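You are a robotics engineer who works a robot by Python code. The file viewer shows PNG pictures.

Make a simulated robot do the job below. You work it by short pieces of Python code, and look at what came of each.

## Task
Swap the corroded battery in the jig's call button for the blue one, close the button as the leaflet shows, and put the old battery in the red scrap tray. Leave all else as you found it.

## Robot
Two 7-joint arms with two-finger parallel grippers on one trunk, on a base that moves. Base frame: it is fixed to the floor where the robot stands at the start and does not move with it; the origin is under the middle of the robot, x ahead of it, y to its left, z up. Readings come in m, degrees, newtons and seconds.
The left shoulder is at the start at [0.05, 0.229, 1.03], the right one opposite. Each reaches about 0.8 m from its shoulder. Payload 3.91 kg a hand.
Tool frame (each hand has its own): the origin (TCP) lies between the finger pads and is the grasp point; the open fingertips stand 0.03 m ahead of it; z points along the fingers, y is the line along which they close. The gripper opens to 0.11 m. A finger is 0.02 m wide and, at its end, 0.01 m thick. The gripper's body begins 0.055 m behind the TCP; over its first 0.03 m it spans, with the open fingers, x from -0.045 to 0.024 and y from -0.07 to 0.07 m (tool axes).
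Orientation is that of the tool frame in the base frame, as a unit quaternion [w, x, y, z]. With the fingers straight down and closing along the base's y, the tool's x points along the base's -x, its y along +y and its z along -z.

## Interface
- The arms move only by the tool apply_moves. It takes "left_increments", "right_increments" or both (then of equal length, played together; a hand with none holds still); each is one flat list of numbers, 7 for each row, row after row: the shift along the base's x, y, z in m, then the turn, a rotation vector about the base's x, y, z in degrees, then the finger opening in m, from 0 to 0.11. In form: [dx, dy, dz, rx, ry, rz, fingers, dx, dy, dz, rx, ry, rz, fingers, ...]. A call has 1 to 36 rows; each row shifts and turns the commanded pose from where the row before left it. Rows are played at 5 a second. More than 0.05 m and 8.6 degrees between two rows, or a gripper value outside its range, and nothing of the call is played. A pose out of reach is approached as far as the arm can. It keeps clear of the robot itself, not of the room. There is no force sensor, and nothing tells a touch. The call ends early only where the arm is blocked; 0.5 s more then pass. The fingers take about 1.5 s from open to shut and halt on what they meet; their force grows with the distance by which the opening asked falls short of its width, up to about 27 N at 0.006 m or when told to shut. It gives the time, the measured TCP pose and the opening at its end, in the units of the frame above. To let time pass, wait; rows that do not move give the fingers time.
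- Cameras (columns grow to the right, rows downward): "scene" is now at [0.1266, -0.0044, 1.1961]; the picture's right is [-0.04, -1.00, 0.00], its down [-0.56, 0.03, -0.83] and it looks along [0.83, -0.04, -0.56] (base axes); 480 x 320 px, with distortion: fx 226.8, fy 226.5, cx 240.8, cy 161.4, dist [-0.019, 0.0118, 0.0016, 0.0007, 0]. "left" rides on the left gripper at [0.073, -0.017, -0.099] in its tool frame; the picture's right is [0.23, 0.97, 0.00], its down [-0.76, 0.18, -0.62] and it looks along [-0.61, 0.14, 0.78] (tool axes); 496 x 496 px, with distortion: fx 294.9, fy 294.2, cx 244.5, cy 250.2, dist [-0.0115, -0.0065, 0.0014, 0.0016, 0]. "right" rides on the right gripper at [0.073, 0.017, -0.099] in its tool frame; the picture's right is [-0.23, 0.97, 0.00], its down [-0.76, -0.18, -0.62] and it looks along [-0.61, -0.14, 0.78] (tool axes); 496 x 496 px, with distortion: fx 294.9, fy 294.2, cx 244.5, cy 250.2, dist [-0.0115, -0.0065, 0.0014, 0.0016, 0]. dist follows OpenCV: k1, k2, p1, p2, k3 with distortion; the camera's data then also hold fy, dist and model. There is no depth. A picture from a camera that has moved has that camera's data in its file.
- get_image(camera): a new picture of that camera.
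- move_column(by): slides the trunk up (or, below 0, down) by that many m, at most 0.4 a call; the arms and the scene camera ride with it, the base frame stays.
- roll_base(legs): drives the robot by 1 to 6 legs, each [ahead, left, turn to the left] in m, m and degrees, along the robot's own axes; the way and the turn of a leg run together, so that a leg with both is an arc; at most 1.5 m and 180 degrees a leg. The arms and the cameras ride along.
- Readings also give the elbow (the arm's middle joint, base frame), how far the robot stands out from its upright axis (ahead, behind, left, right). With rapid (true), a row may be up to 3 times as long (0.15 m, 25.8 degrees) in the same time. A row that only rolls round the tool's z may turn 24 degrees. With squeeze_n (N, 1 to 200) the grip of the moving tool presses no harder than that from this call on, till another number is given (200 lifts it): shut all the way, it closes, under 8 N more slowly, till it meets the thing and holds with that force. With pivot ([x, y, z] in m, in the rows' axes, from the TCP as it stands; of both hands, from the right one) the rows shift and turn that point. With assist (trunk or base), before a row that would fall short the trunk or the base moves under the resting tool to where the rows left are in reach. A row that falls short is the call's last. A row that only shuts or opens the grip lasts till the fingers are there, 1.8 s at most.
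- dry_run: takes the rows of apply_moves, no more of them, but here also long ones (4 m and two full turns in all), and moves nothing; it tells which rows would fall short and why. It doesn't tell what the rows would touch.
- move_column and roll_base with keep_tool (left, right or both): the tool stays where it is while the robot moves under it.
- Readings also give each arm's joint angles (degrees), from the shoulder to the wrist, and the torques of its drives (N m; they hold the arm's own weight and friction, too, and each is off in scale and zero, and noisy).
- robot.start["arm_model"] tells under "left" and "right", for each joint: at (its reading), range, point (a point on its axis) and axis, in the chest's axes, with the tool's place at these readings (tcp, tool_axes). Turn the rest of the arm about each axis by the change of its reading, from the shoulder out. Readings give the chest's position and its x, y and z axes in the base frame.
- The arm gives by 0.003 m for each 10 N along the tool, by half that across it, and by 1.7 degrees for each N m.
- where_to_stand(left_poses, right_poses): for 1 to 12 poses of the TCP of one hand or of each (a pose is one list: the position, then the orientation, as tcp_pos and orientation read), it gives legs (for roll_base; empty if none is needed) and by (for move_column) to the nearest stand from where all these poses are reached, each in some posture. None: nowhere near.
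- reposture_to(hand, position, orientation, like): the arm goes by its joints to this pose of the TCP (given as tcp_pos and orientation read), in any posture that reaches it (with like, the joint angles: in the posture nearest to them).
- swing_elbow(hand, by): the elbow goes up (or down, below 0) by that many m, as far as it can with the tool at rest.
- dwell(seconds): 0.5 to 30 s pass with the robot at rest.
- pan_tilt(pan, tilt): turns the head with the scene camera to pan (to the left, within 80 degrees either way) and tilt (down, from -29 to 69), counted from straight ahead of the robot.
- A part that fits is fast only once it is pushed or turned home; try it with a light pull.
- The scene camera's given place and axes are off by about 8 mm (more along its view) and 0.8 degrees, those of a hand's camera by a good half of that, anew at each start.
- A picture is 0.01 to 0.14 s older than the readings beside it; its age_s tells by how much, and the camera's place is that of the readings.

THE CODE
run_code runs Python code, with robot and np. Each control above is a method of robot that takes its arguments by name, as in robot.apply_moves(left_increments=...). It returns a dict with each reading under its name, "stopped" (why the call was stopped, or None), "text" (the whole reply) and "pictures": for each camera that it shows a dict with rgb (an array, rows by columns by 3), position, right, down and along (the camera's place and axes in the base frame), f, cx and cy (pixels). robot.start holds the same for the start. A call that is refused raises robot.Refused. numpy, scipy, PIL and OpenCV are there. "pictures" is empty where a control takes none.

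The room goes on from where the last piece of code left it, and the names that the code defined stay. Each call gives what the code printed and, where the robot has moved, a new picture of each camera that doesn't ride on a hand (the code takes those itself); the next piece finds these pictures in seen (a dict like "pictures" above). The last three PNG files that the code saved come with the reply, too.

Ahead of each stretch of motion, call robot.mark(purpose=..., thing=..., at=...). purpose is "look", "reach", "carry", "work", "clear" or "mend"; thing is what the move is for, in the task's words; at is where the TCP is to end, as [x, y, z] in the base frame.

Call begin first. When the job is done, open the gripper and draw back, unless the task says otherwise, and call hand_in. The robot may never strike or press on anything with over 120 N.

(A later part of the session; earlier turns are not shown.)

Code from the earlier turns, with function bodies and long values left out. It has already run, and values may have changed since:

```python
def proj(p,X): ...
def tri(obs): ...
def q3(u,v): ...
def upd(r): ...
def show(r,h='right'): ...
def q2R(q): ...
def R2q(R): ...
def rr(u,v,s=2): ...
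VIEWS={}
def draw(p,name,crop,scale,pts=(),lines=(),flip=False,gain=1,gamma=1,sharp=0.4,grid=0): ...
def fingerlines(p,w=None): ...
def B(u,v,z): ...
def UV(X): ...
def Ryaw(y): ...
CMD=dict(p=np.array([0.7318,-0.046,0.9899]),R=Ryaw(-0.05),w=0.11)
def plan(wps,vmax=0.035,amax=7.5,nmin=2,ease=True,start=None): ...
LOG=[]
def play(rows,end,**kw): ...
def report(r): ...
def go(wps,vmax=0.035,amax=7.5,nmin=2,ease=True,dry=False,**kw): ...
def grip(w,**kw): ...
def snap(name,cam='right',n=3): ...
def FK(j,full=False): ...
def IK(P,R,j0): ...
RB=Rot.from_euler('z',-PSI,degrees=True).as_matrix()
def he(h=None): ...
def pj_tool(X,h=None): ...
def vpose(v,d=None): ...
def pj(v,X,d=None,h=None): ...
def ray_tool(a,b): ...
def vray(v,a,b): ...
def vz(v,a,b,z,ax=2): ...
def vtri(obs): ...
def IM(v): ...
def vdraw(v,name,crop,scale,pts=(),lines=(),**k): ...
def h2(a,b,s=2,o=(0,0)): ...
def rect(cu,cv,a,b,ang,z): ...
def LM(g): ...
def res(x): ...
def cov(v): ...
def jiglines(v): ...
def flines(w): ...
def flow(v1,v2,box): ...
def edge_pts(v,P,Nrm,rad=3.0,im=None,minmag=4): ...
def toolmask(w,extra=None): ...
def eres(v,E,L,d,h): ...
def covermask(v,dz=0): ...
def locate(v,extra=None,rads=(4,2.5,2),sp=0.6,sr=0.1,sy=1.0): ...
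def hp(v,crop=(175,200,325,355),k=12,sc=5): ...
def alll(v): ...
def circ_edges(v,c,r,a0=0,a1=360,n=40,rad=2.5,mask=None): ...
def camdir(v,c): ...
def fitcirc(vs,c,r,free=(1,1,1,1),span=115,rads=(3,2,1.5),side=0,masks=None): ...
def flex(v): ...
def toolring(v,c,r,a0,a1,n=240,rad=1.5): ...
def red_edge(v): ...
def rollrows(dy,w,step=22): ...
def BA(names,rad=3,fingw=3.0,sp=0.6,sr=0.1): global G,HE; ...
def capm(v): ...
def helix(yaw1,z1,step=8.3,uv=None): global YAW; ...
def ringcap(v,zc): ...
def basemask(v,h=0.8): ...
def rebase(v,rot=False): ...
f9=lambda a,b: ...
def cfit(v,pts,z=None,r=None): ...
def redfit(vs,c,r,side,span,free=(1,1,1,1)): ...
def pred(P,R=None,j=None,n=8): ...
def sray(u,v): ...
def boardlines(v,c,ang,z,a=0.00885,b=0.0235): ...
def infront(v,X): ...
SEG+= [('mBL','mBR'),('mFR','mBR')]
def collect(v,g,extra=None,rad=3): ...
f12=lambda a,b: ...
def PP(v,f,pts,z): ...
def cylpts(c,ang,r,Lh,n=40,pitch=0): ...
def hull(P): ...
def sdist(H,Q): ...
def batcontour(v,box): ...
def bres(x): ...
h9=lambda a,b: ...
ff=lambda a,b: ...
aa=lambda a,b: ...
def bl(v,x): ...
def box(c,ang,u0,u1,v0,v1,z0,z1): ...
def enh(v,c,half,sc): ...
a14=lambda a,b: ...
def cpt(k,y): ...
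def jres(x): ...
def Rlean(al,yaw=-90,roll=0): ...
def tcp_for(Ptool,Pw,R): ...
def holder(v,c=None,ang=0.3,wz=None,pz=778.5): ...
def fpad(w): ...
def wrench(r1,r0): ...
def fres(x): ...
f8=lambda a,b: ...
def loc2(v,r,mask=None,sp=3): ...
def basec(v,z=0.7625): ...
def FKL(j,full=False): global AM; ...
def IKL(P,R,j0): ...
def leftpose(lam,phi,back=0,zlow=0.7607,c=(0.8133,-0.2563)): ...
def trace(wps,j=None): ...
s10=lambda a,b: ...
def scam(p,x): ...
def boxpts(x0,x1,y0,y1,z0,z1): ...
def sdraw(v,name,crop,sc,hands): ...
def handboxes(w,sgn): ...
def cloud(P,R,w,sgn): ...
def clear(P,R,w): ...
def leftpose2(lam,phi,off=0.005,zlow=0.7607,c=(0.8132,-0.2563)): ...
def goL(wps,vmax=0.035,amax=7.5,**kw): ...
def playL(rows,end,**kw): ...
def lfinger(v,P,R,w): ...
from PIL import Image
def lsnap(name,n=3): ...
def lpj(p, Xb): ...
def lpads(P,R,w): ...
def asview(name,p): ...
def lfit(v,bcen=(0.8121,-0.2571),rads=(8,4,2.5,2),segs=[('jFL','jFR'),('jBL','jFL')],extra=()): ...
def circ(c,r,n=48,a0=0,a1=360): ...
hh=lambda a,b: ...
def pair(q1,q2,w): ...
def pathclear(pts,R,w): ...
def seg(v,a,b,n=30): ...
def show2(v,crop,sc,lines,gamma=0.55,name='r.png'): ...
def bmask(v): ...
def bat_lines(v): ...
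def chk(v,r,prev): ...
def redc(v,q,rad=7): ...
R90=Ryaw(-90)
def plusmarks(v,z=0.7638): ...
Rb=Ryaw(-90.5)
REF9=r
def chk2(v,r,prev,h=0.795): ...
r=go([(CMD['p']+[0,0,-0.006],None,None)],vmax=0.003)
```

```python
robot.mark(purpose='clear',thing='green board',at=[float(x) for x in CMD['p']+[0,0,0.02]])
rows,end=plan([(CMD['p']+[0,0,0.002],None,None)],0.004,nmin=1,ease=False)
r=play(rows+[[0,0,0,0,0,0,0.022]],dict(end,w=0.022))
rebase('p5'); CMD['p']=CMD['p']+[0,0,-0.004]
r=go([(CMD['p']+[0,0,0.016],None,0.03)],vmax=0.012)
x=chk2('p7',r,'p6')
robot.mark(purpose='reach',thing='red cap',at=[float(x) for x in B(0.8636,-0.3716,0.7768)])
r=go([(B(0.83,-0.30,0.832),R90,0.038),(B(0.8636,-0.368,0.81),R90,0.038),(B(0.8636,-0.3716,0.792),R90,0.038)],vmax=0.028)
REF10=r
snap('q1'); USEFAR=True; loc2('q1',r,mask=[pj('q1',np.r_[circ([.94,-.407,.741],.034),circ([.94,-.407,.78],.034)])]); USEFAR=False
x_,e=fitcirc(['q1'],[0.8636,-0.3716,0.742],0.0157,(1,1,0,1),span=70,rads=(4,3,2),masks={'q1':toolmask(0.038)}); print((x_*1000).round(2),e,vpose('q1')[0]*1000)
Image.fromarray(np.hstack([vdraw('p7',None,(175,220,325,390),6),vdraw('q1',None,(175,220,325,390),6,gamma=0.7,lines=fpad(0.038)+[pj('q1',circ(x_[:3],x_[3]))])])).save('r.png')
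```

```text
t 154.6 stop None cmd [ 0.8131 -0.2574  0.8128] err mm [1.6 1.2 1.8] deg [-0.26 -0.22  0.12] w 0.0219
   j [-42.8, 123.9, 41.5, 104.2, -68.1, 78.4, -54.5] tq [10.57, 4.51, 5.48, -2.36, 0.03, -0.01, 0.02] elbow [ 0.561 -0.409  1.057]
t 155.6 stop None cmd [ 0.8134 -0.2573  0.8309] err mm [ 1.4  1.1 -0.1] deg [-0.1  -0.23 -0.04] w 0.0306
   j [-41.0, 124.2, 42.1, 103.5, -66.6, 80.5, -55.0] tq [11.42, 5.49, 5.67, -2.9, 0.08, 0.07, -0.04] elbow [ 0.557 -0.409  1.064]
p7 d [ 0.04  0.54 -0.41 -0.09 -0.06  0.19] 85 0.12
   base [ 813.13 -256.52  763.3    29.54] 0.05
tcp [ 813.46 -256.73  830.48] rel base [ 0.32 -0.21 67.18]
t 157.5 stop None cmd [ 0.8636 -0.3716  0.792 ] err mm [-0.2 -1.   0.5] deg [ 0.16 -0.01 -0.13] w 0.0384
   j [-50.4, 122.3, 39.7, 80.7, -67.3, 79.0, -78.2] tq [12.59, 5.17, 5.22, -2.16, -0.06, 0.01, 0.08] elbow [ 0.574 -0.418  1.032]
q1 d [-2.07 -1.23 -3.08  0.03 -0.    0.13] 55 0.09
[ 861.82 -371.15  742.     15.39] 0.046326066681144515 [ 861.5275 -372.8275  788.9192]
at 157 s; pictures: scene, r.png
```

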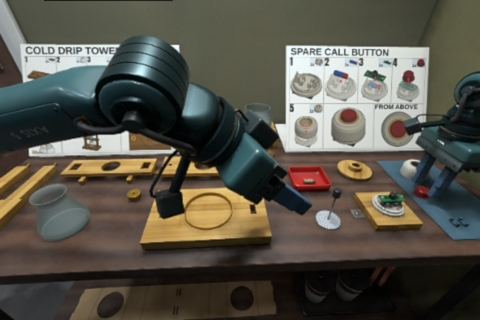

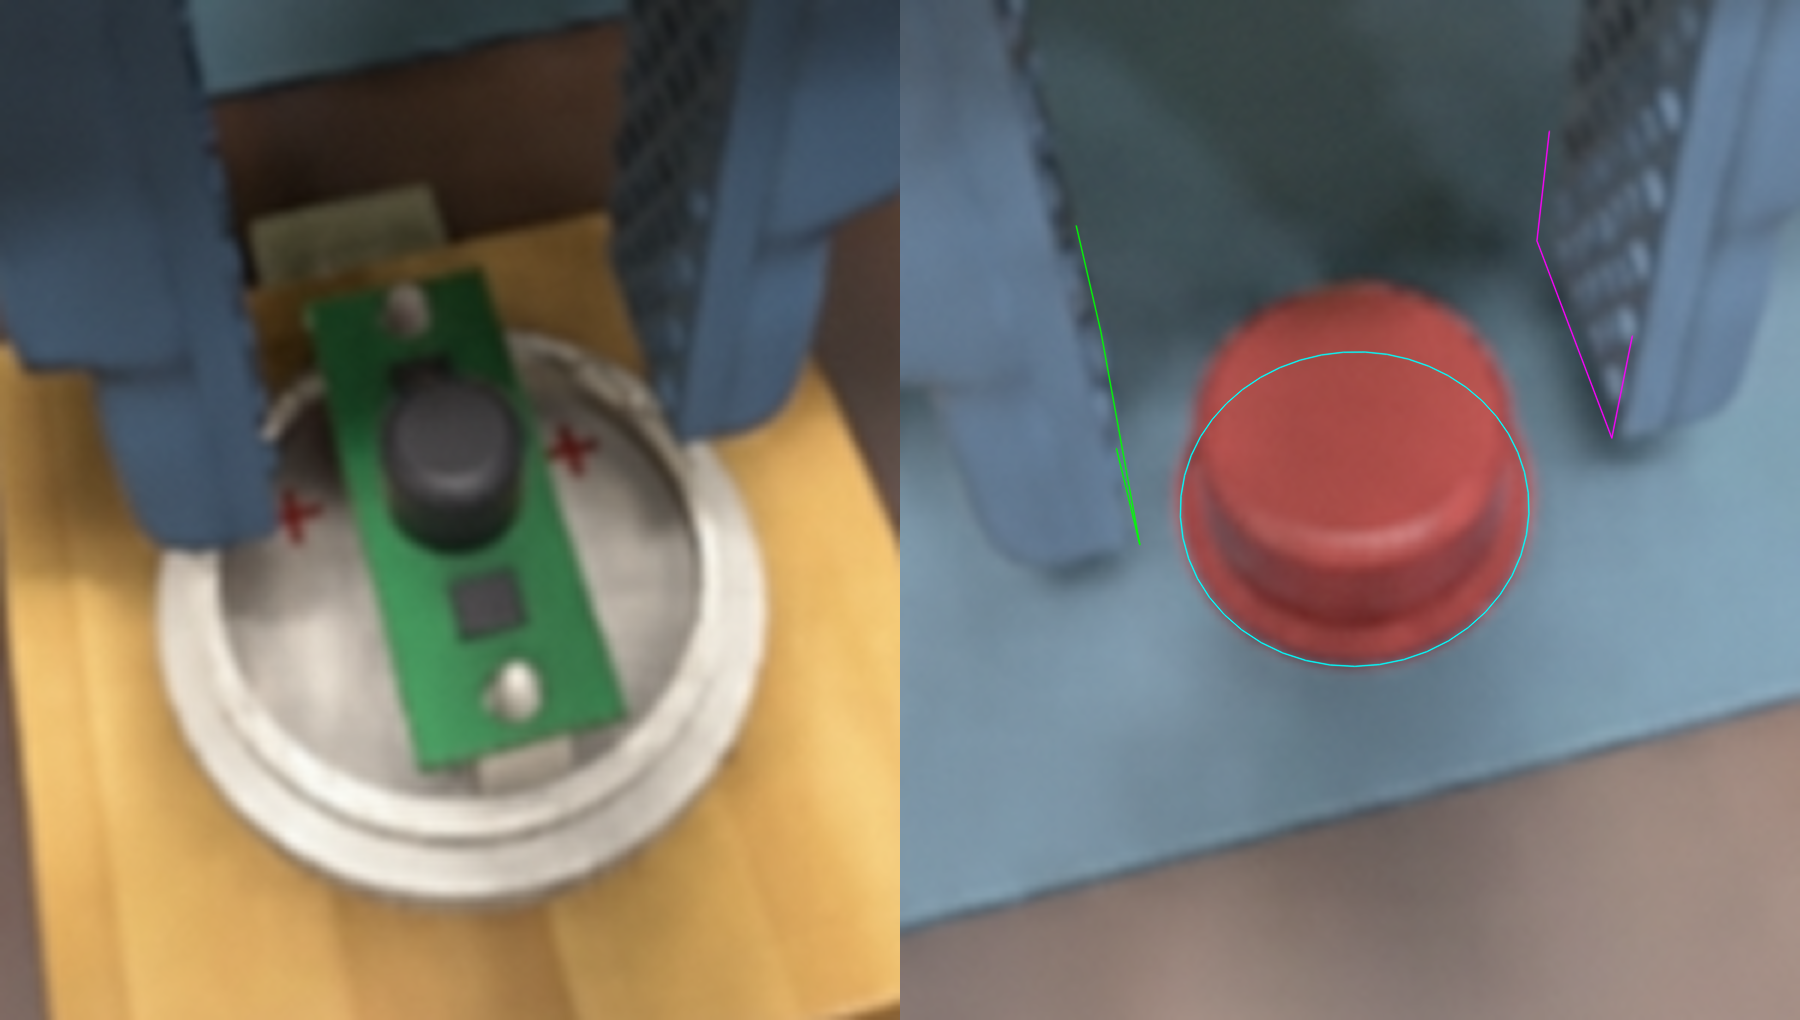

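```python
VIEWS['q1']['d']=np.array([0,0,0,0.03,0,0.13])
x_,e=fitcirc(['q1'],[0.8636,-0.3716,0.742],0.01573,(1,1,1,0),span=70,rads=(4,3,2),masks={'q1':toolmask(0.038)}); print((x_*1000).round(2),e)
dq=(np.array([0.8636,-0.3716,0.742])-x_[:3])*1000; print('hand offset',dq)
VIEWS['q1']['d'][:3]=dq
vdraw('q1','r2.png',(0,100,496,496),3,lines=[seg('q1',*s_) for s_ in SEG if len(seg('q1',*s_))>1])
xe,e=fitcirc(['e2'],[0.8126,-0.256,0.7872],0.01573,(1,1,1,0),span=60,rads=(4,3,2),masks={'e2':toolmask(0.0263)}); print('e2 cap',(xe*1000).round(2),e,(xe[:3]-vpose('e2')[0])*1000); basec('e2',0.7633)
```

```text
[ 863.56 -371.5   741.98   15.73] 0.04632912073804335
hand offset [ 0.0401 -0.0993  0.0191]
e2 cap [ 813.15 -256.54  786.43   15.73] 0.16627796093964084 [  0.1817  -0.2271 -35.1174]
   base [ 812.71 -256.31  763.3    29.49] 0.06
at 157 s; pictures: r2.png
```

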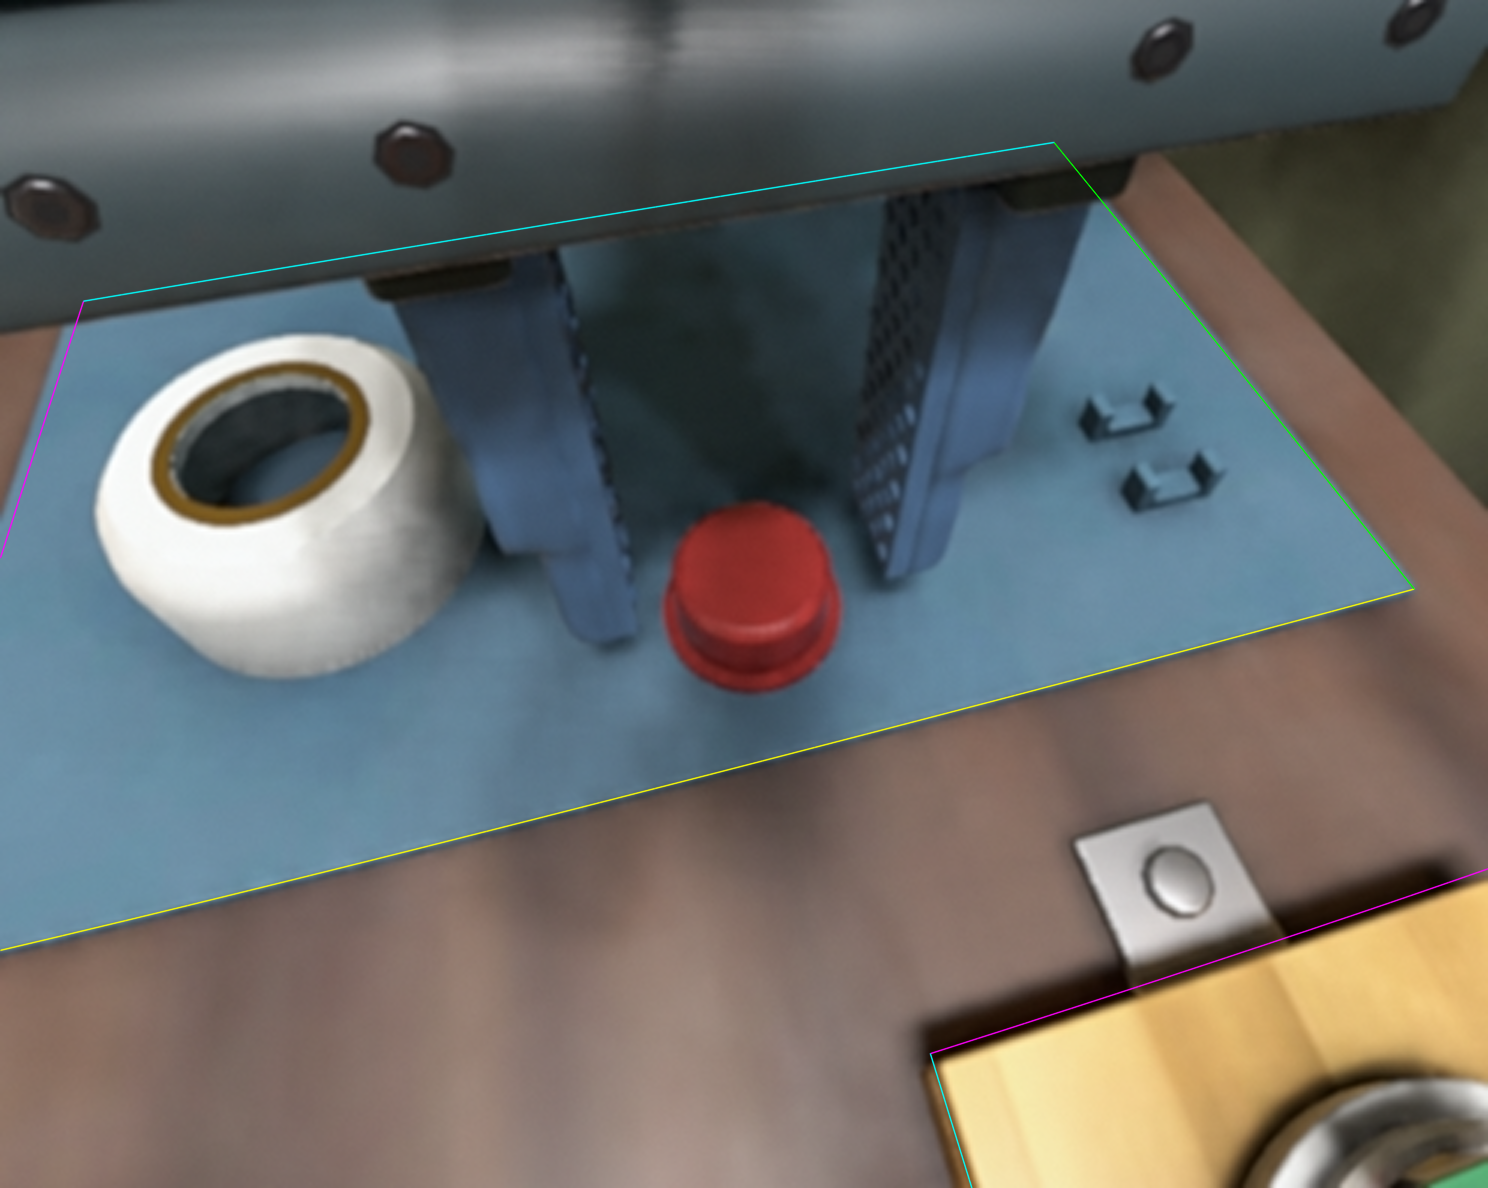

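```python
r=go([(B(0.8635,-0.3713,0.7772),R90,0.036)],vmax=0.006)
print(wrench(r,REF10))
r=grip(0.0,squeeze_n=14)
print(wrench(r,REF10))
snap('q2'); VIEWS['q2']['d']=np.array([0,0,0,0.03,0,0.13])
def caprel(v):
    t=vpose(v)[0]; x_,e=fitcirc([v],t+[0.0002,-0.0002,-0.0351],0.01573,(1,1,1,0),span=60,rads=(4,3,2),masks={v:toolmask(0.0263)}); print('cap rel',((x_[:3]-t)*1000).round(2),round(e,2)); return x_[:3]-t
crel=caprel('q2')
Image.fromarray(np.hstack([vdraw(v,None,(175,200,325,390),6,gamma=0.8) for v in['q2','e3']])).save('r.png')
# knob's place on the board
for v in['p7']:
    print(cfit(v,[h2(a,b,6,(175,220)) for a,b in[(392,500),(410,533),(455,551),(500,533),(519,495)]],z=0.7813))
```

```text
t 158.5 stop None cmd [ 0.8635 -0.3713  0.7772] err mm [-0.4  0.7  0.4] deg [-0.48  0.04 -0.22] w 0.0359
   j [-51.5, 122.2, 38.9, 81.9, -68.1, 76.9, -77.3] tq [12.69, 5.1, 5.25, -2.25, -0.04, -0.05, 0.02] elbow [ 0.575 -0.417  1.03 ]
(array([-0.2,  0.2, -0. ]), array([-0.07,  0.01, -0.06]))
t 159.5 stop None cmd [ 0.8635 -0.3713  0.7772] err mm [-0.3  0.6  0.7] deg [ 0.07 -0.09 -0.06] w 0.0263
   j [-51.5, 122.1, 39.0, 81.7, -67.9, 76.8, -77.6] tq [11.67, 5.62, 4.79, -1.83, 0.02, -0.06, 0.05] elbow [ 0.574 -0.418  1.028]
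(array([-0.6, -0.8,  2. ]), array([ 0.05, -0.06, -0.03]))
cap rel [ -0.01  -0.15 -34.29] 0.05
(array([ 813.2818, -256.9557,    5.7227]), array([ 0.02, -0.05,  0.06, -0.04,  0.01]))
at 160 s; pictures: scene, r.png
```

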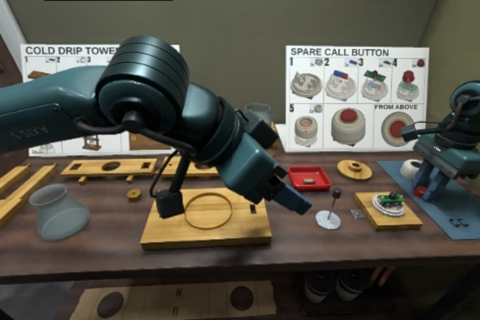

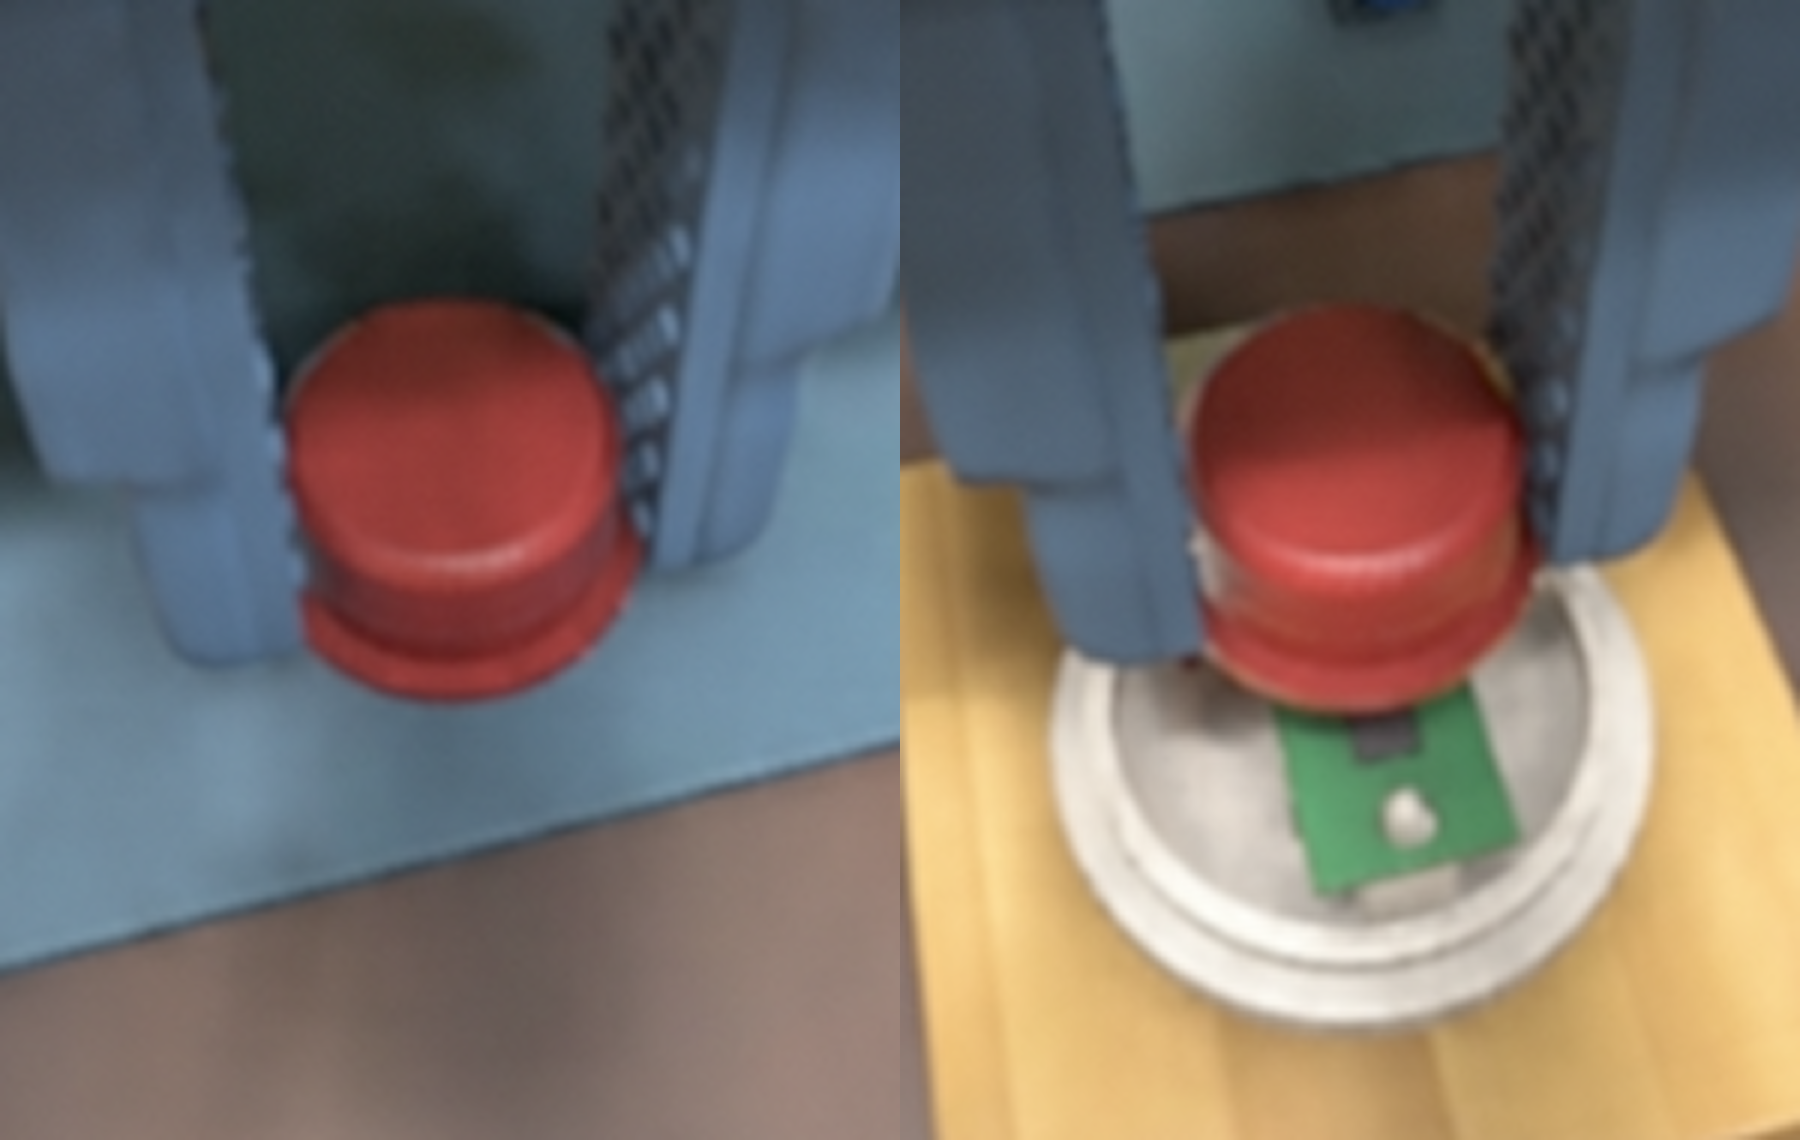

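```python
robot.mark(purpose='carry',thing='red cap (onto the knob)',at=[float(x) for x in B(0.8134,-0.2566,0.8207)])
r=go([(CMD['p']+[0,0,0.022],None,None),(B(0.845,-0.325,0.835),None,None),(B(0.8145,-0.259,0.842),None,None),(B(0.8134,-0.2566,0.8315),None,None)],vmax=0.024)
REF11=r
snap('q3'); loc2('q3',r,mask=basemask('q3',0.82)); x=basec('q3',0.7633); print(vpose('q3')[0]*1000); caprel('q3'); print(vpose('e3')[0]*1000)
Image.fromarray(np.hstack([vdraw(v,None,(175,200,325,390),6,gamma=0.9) for v in['q3','e3']])).save('r.png')
```

```text
t 161.7 stop None cmd [ 0.8134 -0.2566  0.8315] err mm [ 0.2  1.3 -1.4] deg [ 0.09  0.07 -0.06] w 0.0262
   j [-40.5, 124.6, 41.3, 103.4, -65.8, 80.1, -55.6] tq [10.45, 4.55, 5.3, -2.45, -0.06, -0.06, 0.04] elbow [ 0.557 -0.408  1.065]
q3 d [-0.32  1.09 -1.67  0.03  0.02  0.15] 82 0.08
   base [ 813.2  -256.38  763.3    29.46] 0.06
[ 813.0822 -255.5112  829.8345]
cap rel [ -0.87  -5.1  -45.62] 0.11
[ 812.2764 -256.4131  832.2802]
at 162 s; pictures: scene, r.png
```

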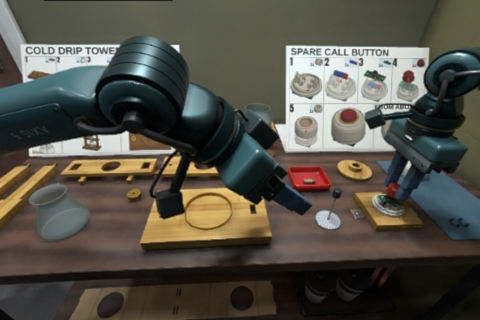

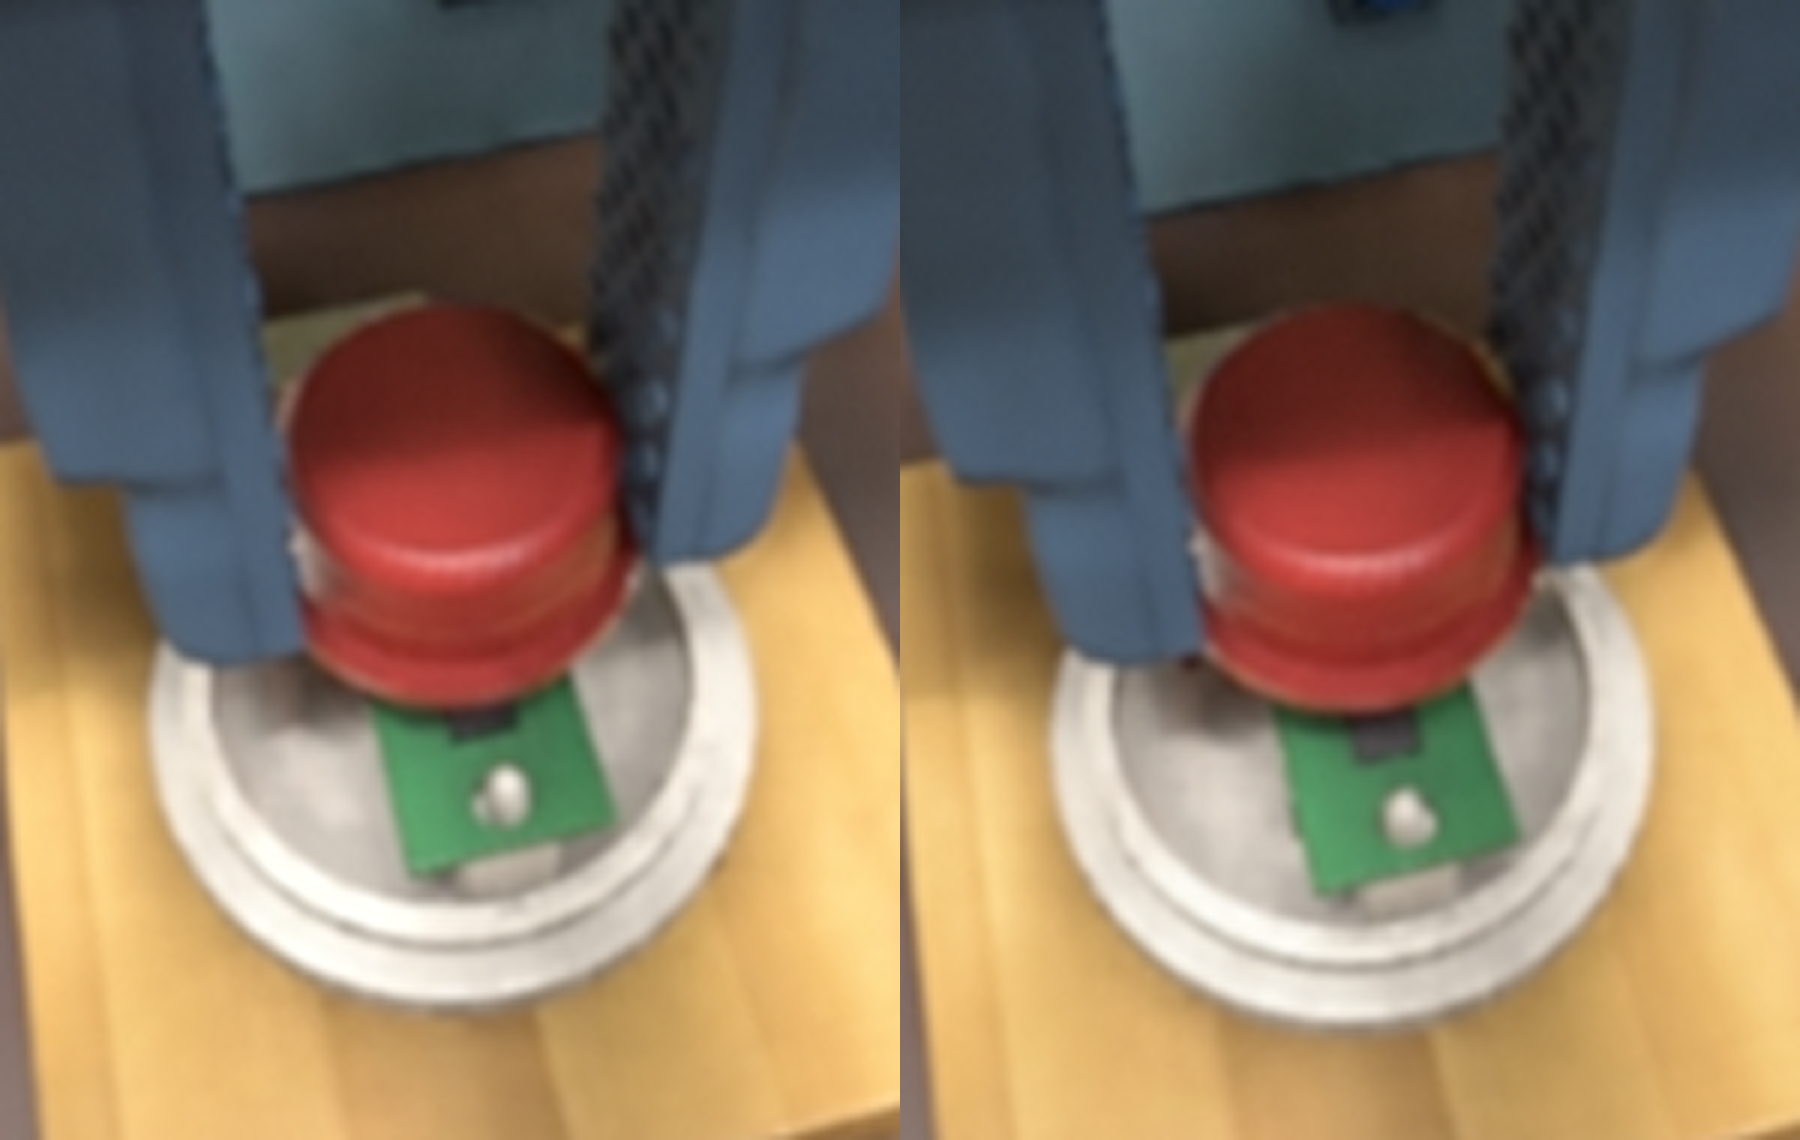

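```python
rebase('q3')
r=go([(B(0.8134,-0.2563,0.8285),None,None),(B(0.8134,-0.2563,0.8268),None,None)],vmax=0.002)
print(wrench(r,REF11))
x=chk2('q4',r,'q3',0.82)
Image.fromarray(np.hstack([vdraw(v,None,(175,200,325,390),6,gamma=0.9) for v in['q4','e2']])).save('r.png')
```

```text
t 162.6 stop None cmd [ 0.8134 -0.2563  0.8268] err mm [0.7 0.1 0.9] deg [ 0.09  0.07 -0.06] w 0.0262
   j [-42.0, 123.8, 42.7, 103.4, -66.9, 80.3, -55.4] tq [10.39, 4.3, 5.39, -2.88, 0.02, 0.06, -0.03] elbow [ 0.561 -0.41   1.061]
(array([ 0.2,  0.8, -0.8]), array([-0.15, -0.1 , -0.06]))
q4 d [ 0.34 -0.1   0.24  0.03  0.    0.16] 80 0.08
   base [ 813.17 -256.46  763.3    29.53] 0.06
tcp [ 813.74 -256.4   827.04] rel base [ 0.56  0.06 63.74]
at 163 s; pictures: scene, r.png
```

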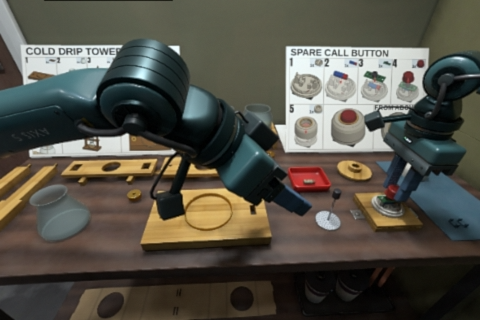

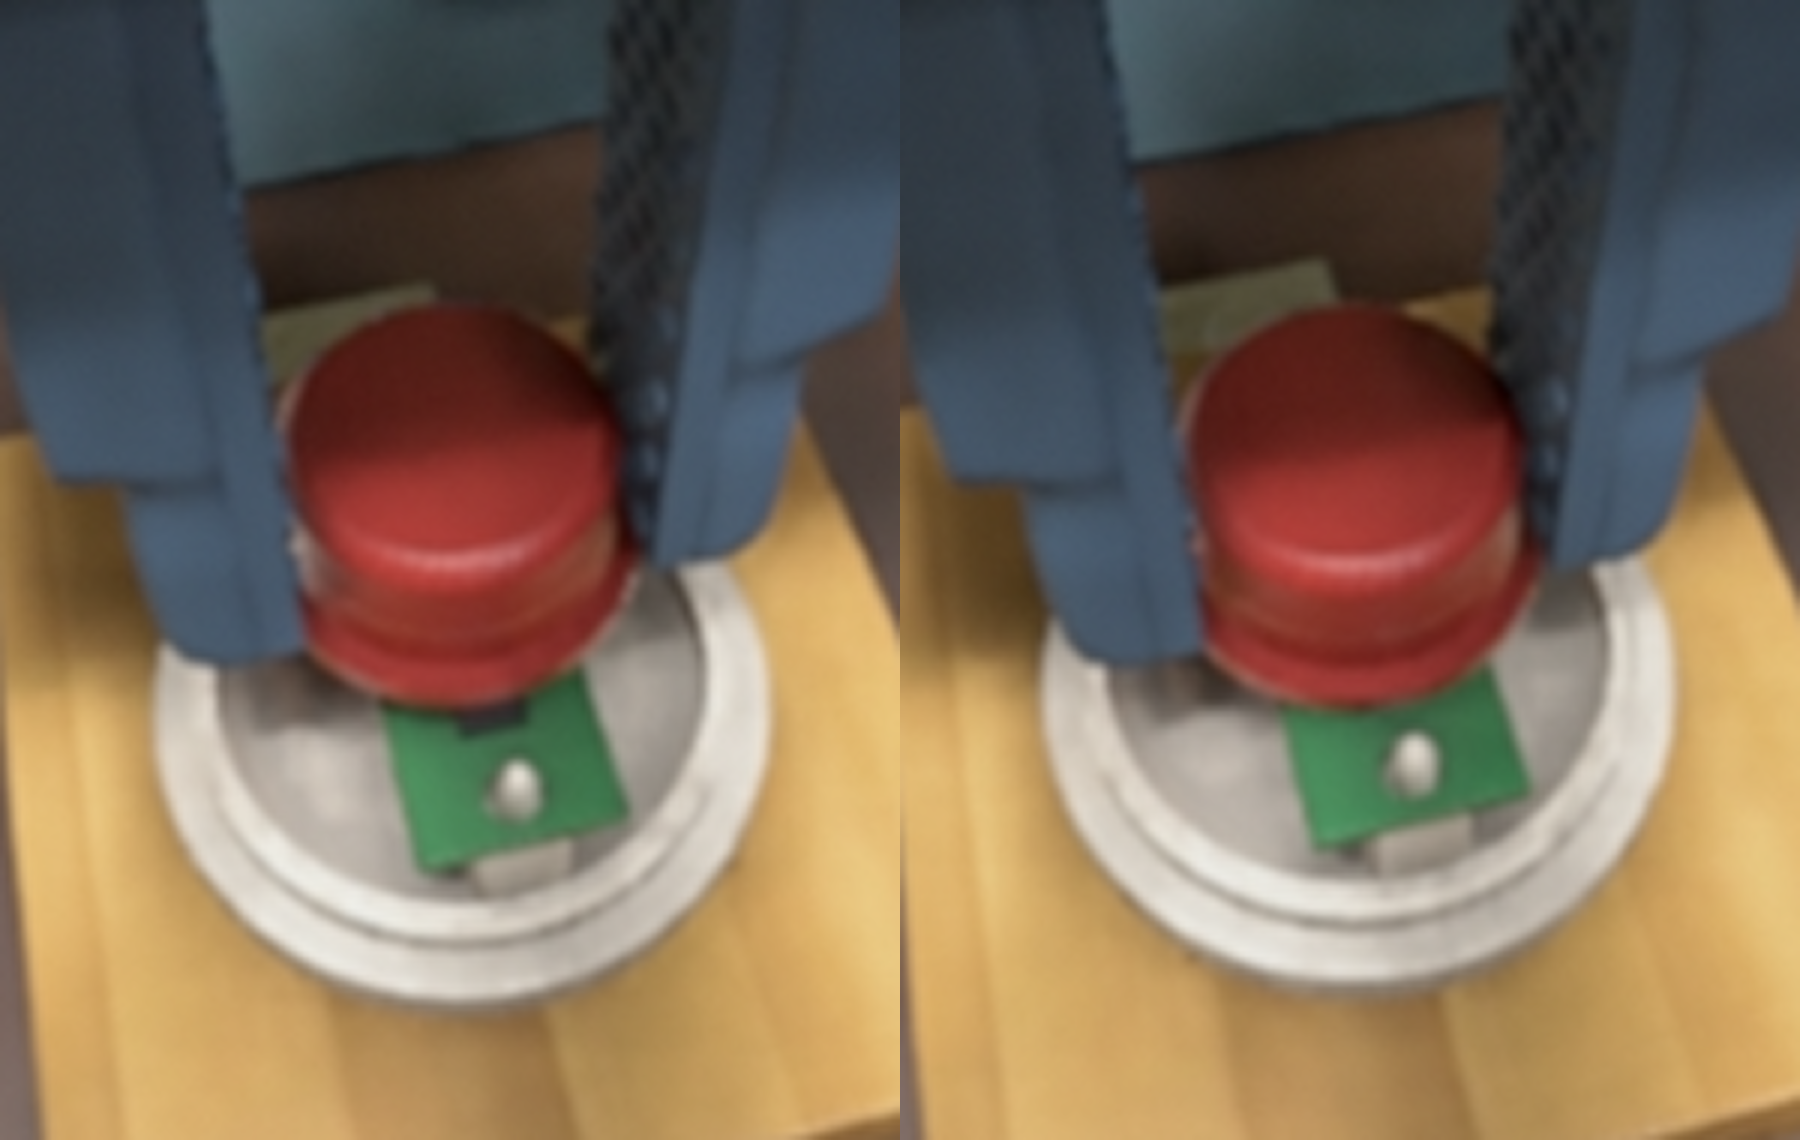

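```python
r=go([(CMD['p']+RB.T@np.array([-0.0002,-0.0001,-0.007]),None,None)],vmax=0.003)
print(wrench(r,REF11))
x=chk2('q5',r,'q4',0.81)
Image.fromarray(np.hstack([vdraw(v,None,(175,200,325,390),6,gamma=0.9) for v in['q5','e2']])).save('r.png')
```

```text
t 163.5 stop None cmd [ 0.8132 -0.2564  0.8198] err mm [ 1.  -0.5  3.2] deg [ 0.09  0.07 -0.06] w 0.0262
   j [-42.4, 123.8, 42.4, 103.7, -67.3, 79.6, -55.2] tq [9.44, 4.25, 4.7, -1.94, -0.09, -0.11, 0.06] elbow [ 0.558 -0.41   1.058]
(array([ 0.1, -0.3,  2.7]), array([0.05, 0.07, 0.02]))
q5 d [ 0.58 -0.12  2.54  0.02  0.01  0.16] 81 0.08
   base [ 813.17 -256.56  763.3    29.52] 0.06
tcp [ 813.78 -256.52  822.34] rel base [ 0.6   0.04 59.04]
at 164 s; pictures: scene, r.png
```

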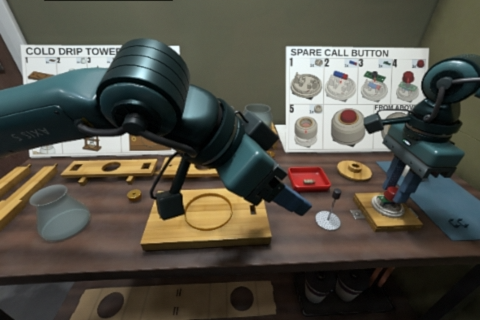

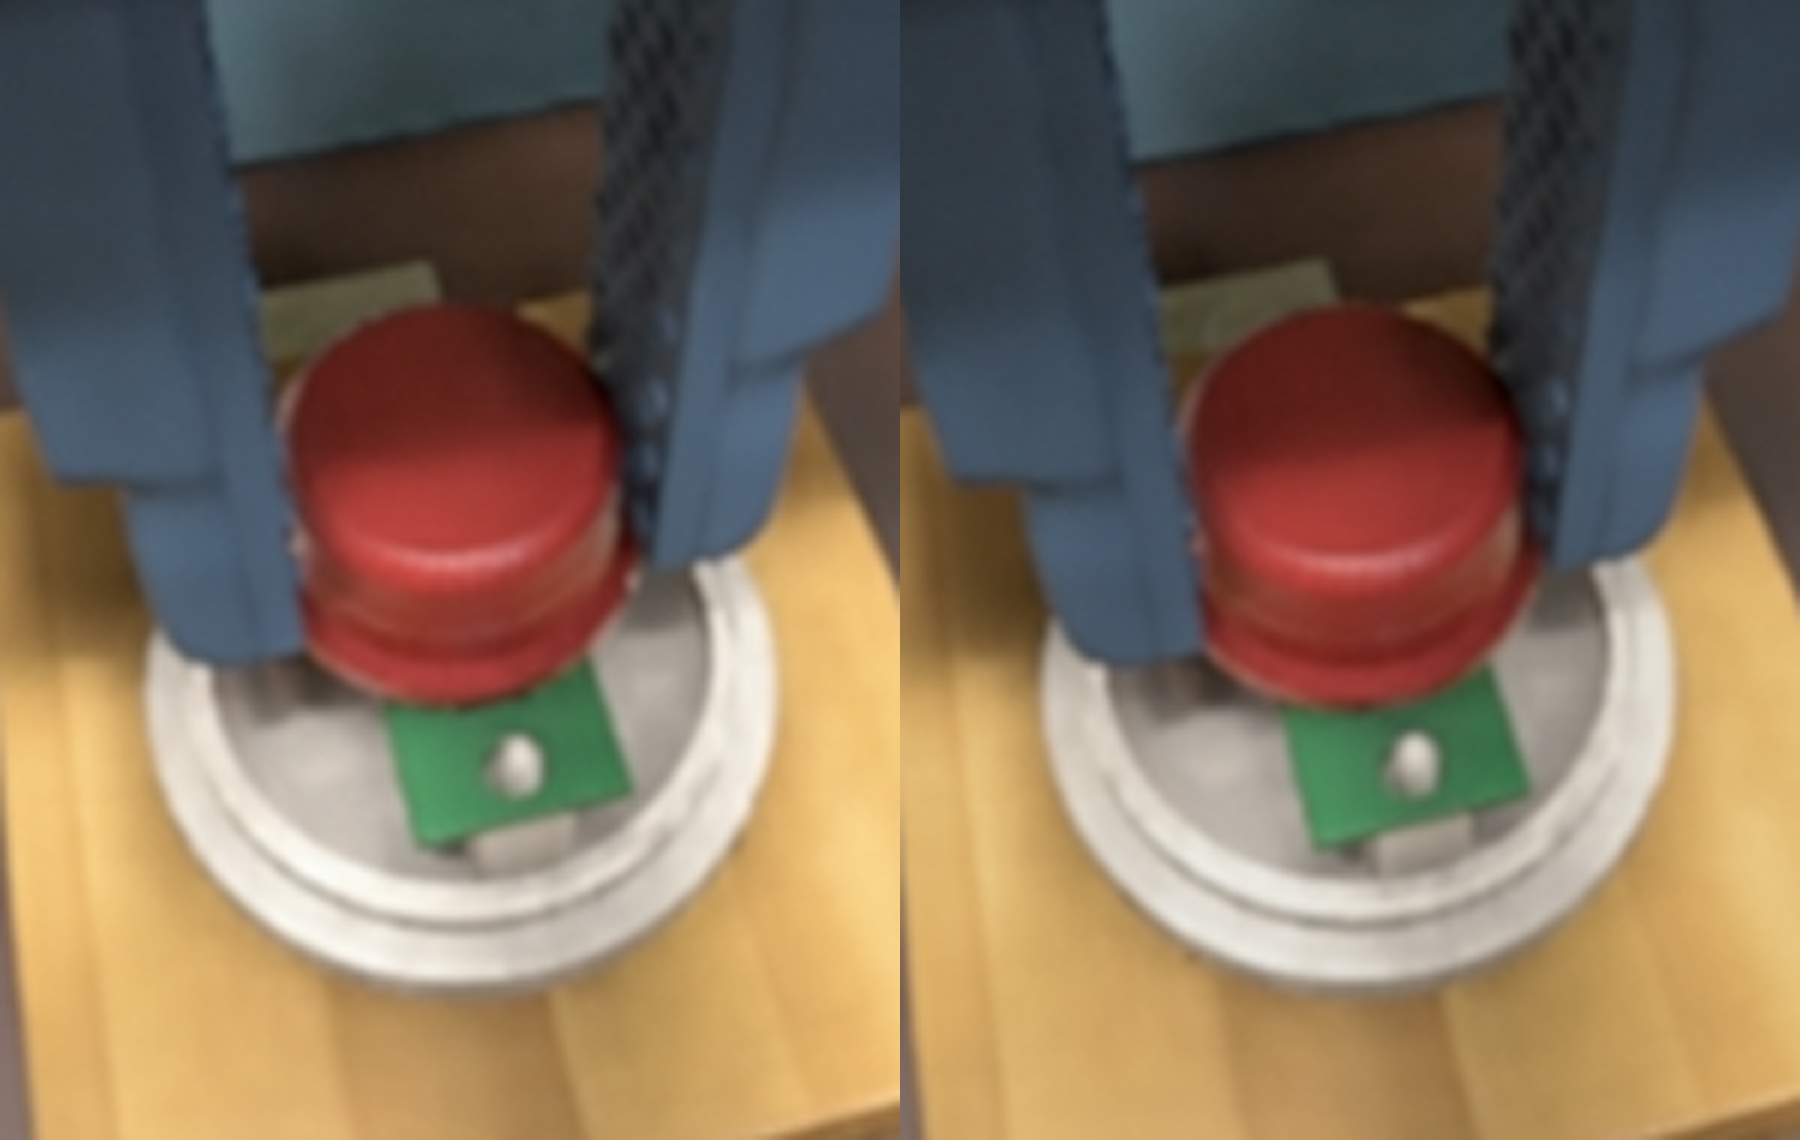

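```python
for i,(c,rr) in enumerate(LOG[:45]):
    Rm_=RB@c['R'].as_matrix(); yaw=np.degrees(np.arctan2(-Rm_[1,0],-Rm_[0,0]))
    print(i,rr['clock'],(UV(c['p'])*1000).round(1),round(yaw),'err',(UV(np.array(rr['right_tcp_pos'])-c['p'])*1000).round(1),'w',c['w'],rr['right_grip_width'],'j7',rr['right_joint angles'][6],'tq',rr['right_joint torques'][0],rr['right_joint torques'][6],rr['stopped'])
print([k for k in VIEWS][:50])
for k in VIEWS:
    if k[0] in 'abcd' and 'cmd' in VIEWS[k]:
        Rm_=RB@VIEWS[k]['cmd']['R'].as_matrix(); print(k,(vpose(k)[0]*1000).round(1),round(np.degrees(np.arctan2(-Rm_[1,0],-Rm_[0,0]))),VIEWS[k]['w'],'d' in VIEWS[k])
```

```text
0 6.2 [ 712.1 -174.9  889.9] 0 err [ 1.3 -0.3  1. ] w 0.11 0.11 j7 -132.0 tq 7.05 0.07 None
1 9.1 [ 822. -263.  850.] -90 err [1.1 0.4 1.5] w 0.1 0.1005 j7 -64.1 tq 11.39 0.03 None
2 10.8 [ 812.6 -256.   795. ] -90 err [ 1.3  0.  -0.6] w 0.072 0.0717 j7 -59.9 tq 10.37 -0.03 None
3 11.8 [ 812.6 -256.   795. ] -90 err [ 1.4  0.1 -0.5] w 0.0 0.0584 j7 -59.9 tq 10.87 0.0 None
4 13.2 [ 812.6 -256.   805. ] -90 err [ 1.9 -0.6  0.3] w 0.0 0.0584 j7 -60.4 tq 11.22 -0.01 None
5 14.2 [ 812.6 -256.   795. ] -90 err [ 1.   0.1 -0.3] w 0.0 0.0584 j7 -60.0 tq 11.0 0.04 None
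6 15.6 [ 812.6 -256.   795. ] -78 err [ 1.1  0.3 -0.2] w 0.0 0.0584 j7 -70.9 tq 10.33 -0.35 None
7 17.0 [ 812.6 -256.   795. ] -63 err [ 1.1  0.3 -0.1] w 0.0 0.0584 j7 -85.6 tq 9.26 -0.16 None
8 18.4 [ 812.6 -256.   795. ] -43 err [1.1 0.3 0. ] w 0.0 0.0584 j7 -104.9 tq 9.54 -0.18 None
9 19.6 [ 812.6 -256.   795. ] -20 err [1.3 0.1 0.1] w 0.0 0.0585 j7 -126.3 tq 9.58 -0.37 None
10 20.7 [ 812.6 -256.   799. ] -22 err [ 0.8 -0.8  0.6] w 0.0 0.0582 j7 -126.1 tq 11.9 0.05 None
11 22.2 [ 812.6 -256.   795. ] -9 err [1.6 1.2 1.5] w 0.0 0.0582 j7 -136.2 tq 9.51 -0.32 None
12 23.4 [ 812.6 -256.   795. ] 6 err [1.6 1.  1.7] w 0.0 0.0582 j7 -151.2 tq 10.37 -0.22 None
13 27.3 [ 812.6 -256.   795. ] 60 err [ 2.2 -0.   0.1] w 0.072 0.072 j7 148.6 tq 11.45 -0.01 None
14 28.3 [ 812.6 -256.   795. ] 60 err [ 0.7 -1.2  1.3] w 0.0 0.0577 j7 148.2 tq 10.81 0.0 None
15 33.4 [ 812.6 -256.   796.2] -120 err [2.  1.1 0.8] w 0.0 0.0573 j7 -24.1 tq 10.85 0.04 None
16 35.1 [ 812.6 -256.   798.7] -90 err [ 2.   0.8 -0.5] w 0.0 0.0573 j7 -53.6 tq 11.25 -0.03 None
17 37.4 [ 812.6 -256.   798.2] -20 err [0.5 0.9 0.8] w 0.0 0.0573 j7 -123.6 tq 10.66 -0.04 None
18 39.0 [ 812.6 -256.   798.6] 20 err [0.7 0.8 0.8] w 0.0 0.0573 j7 -163.2 tq 10.97 -0.04 None
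19 43.3 [ 812.6 -256.   797.4] 60 err [1.8 0.5 0.4] w 0.072 0.0718 j7 147.5 tq 11.31 0.06 None
20 44.4 [ 813.2 -254.9  797.2] 60 err [ 0.5 -1.7  0.5] w 0.0 0.0573 j7 147.5 tq 11.5 0.02 None
21 50.3 [ 812.6 -256.2  800. ] -90 err [ 1.1 -0.3  0.4] w 0.0 0.0573 j7 -54.1 tq 11.0 -0.06 None
22 53.7 [ 812.6 -256.2  801.8] 18 err [ 0.9 -0.7  0.6] w 0.0 0.0573 j7 -161.8 tq 10.46 -0.02 None
23 55.1 [ 812.6 -256.2  814. ] 18 err [ 1.5 -0.4 -1. ] w 0.0 0.0573 j7 -162.2 tq 10.52 0.04 None
24 59.0 [ 940. -405.  780.] -90 err [ 1.4 -0.5  0.4] w 0.0 0.0573 j7 -94.8 tq 15.95 0.02 None
25 59.9 [ 940.  -405.   772.5] -90 err [ 0.7 -2.2  0.5] w 0.0 0.0573 j7 -94.7 tq 14.02 -0.02 None
26 60.7 [ 940.  -405.   772.5] -90 err [ 0.7 -2.1  0.5] w 0.074 0.0744 j7 -94.7 tq 15.61 0.02 None
27 63.2 [ 812.6 -256.   842. ] -90 err [ 2.3 -1.7  2. ] w 0.05 0.0499 j7 -57.6 tq 11.11 0.04 None
28 64.9 [ 812.9 -256.7  820.5] -90 err [ 0.   0.8 -0.9] w 0.038 0.0376 j7 -56.4 tq 10.41 0.06 None
29 66.0 [ 813.1 -256.7  820.5] -90 err [0.9 1.2 2.5] w 0.0 0.0263 j7 -56.7 tq 10.58 0.0 None
30 67.3 [ 813.1 -256.7  832.5] -90 err [-1.3  0.8  0.8] w 0.0 0.0263 j7 -56.9 tq 11.18 0.05 None
31 69.6 [ 865. -372.  780.] -90 err [-0.1  1.3 -1. ] w 0.0 0.0263 j7 -78.7 tq 11.87 -0.03 None
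32 70.3 [ 865.  -372.   775.5] -90 err [0.3 0.2 2.3] w 0.0 0.0263 j7 -79.0 tq 10.07 -0.04 None
33 70.9 [ 865.  -372.   775.5] -90 err [0.8 1.1 0. ] w 0.038 0.0382 j7 -78.9 tq 12.38 0.02 None
34 73.1 [ 812.6 -256.5  835. ] -90 err [0.2 0.7 1.9] w 0.038 0.0382 j7 -57.3 tq 10.87 -0.03 None
35 74.2 [ 812.3 -257.2  813. ] -90 err [0.9 0.5 0.5] w 0.024 0.0244 j7 -56.8 tq 10.63 0.06 None
36 75.3 [ 812.3 -257.2  813. ] -90 err [0.3 0.3 1.7] w 0.0 0.0119 j7 -56.8 tq 11.01 0.02 None
37 76.8 [ 812.3 -257.2  825. ] -90 err [1.  0.7 1.5] w 0.0 0.0118 j7 -57.1 tq 11.26 -0.04 None
38 79.0 [ 828. -412.  781.] -90 err [ 0.1 -1.3 -0.1] w 0.0 0.0118 j7 -82.1 tq 10.92 0.05 None
39 79.9 [ 828.  -412.   775.5] -90 err [ 1.5 -0.3  0.6] w 0.0 0.0118 j7 -82.1 tq 10.45 0.03 None
40 80.5 [ 828.  -412.   775.5] -90 err [1.9 0.  0.4] w 0.024 0.0239 j7 -82.0 tq 11.1 -0.01 None
41 82.5 [ 812.4 -257.   825. ] -90 err [1.8 1.7 1. ] w 0.024 0.0239 j7 -56.6 tq 11.33 -0.02 None
42 84.1 [ 811.7 -259.8  809.5] -90 err [ 1.5 -1.2  0.3] w 0.017 0.0177 j7 -66.7 tq 10.45 0.06 None
43 85.0 [ 811.7 -260.1  800.4] -90 err [ 0.4 -0.4  6.8] w 0.017 0.017 j7 -66.6 tq 5.37 -0.01 None
44 86.3 [ 811.7 -258.6  804. ] -90 err [1.1 2.1 0.5] w 0.017 0.0174 j7 -66.2 tq 10.04 0.03 None
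['a0', 'l1', 'a1', 'a2', 's2', 'a3', 'a4', 'a5', 'a6', 'a7', 'a8', 'a9', 'a10', 'a11', 'a12', 'a13', 's3', 'b0', 'b1', 'b2', 'b3', 'b4', 'b5', 'c0', 'c1', 'c2', 'c3', 'c4', 's4', 'd0', 'd1', 'd2', 'e0', 's5', 'e1', 'e1b', 'e2', 'e3', 's6', 'f0', 'f1', 'f2', 'g0', 's7', 'g1', 'g2', 'g3', 'h0', 'h1', 's8']
a0 [ 711.7 -175.2  989.4] 0 0.11 True
a1 [ 712.3 -175.   890.1] 0 0.11 True
a2 [ 822.  -263.2  850.7] -90 0.1005 True
a3 [ 812.3 -255.9  794.5] -90 0.0717 True
a4 [ 812.5 -255.9  794.8] -90 0.0584 True
a5 [ 812.6 -256.3  805. ] -90 0.0584 True
a6 [ 812.8 -256.1  795.1] -90 0.0584 True
a7 [ 812.8 -255.9  794.8] -78 0.0584 True
a8 [ 812.7 -255.8  794.9] -63 0.0584 True
a9 [ 812.6 -255.8  795. ] -43 0.0584 True
a10 [ 812.5 -255.9  794.9] -20 0.0585 True
a11 [ 812.2 -256.1  797.6] -22 0.0582 True
a12 [ 812.4 -255.8  795.1] -9 0.0582 True
a13 [ 812.4 -255.9  795.2] 6 0.0582 True
b0 [ 812.8 -255.9  795.4] 60 0.072 True
b1 [ 812.6 -256.   795. ] 60 0.0577 False
b2 [ 813.1 -255.9  796.3] -120 0.0573 True
b3 [ 812.9 -255.3  798.4] -90 0.0573 True
b4 [ 811.8 -255.6  798. ] -20 0.0573 True
b5 [ 811.7 -256.   798.3] 20 0.0573 True
c0 [ 811.3 -256.   798.1] 60 0.0718 True
c1 [ 813.2 -254.9  797.2] 60 0.0573 False
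c2 [ 812.9 -256.   799.8] -90 0.0573 True
c3 [ 811.7 -257.6  802. ] 18 0.0573 True
c4 [ 813.1 -257.6  813.6] 18 0.0573 True
d0 [ 940. -405.  780.] -90 0.0573 False
d1 [ 940.  -405.   772.5] -90 0.0573 False
d2 [ 940.  -405.   772.5] -90 0.0744 False
at 164 s; pictures: none, as the robot has not moved
```

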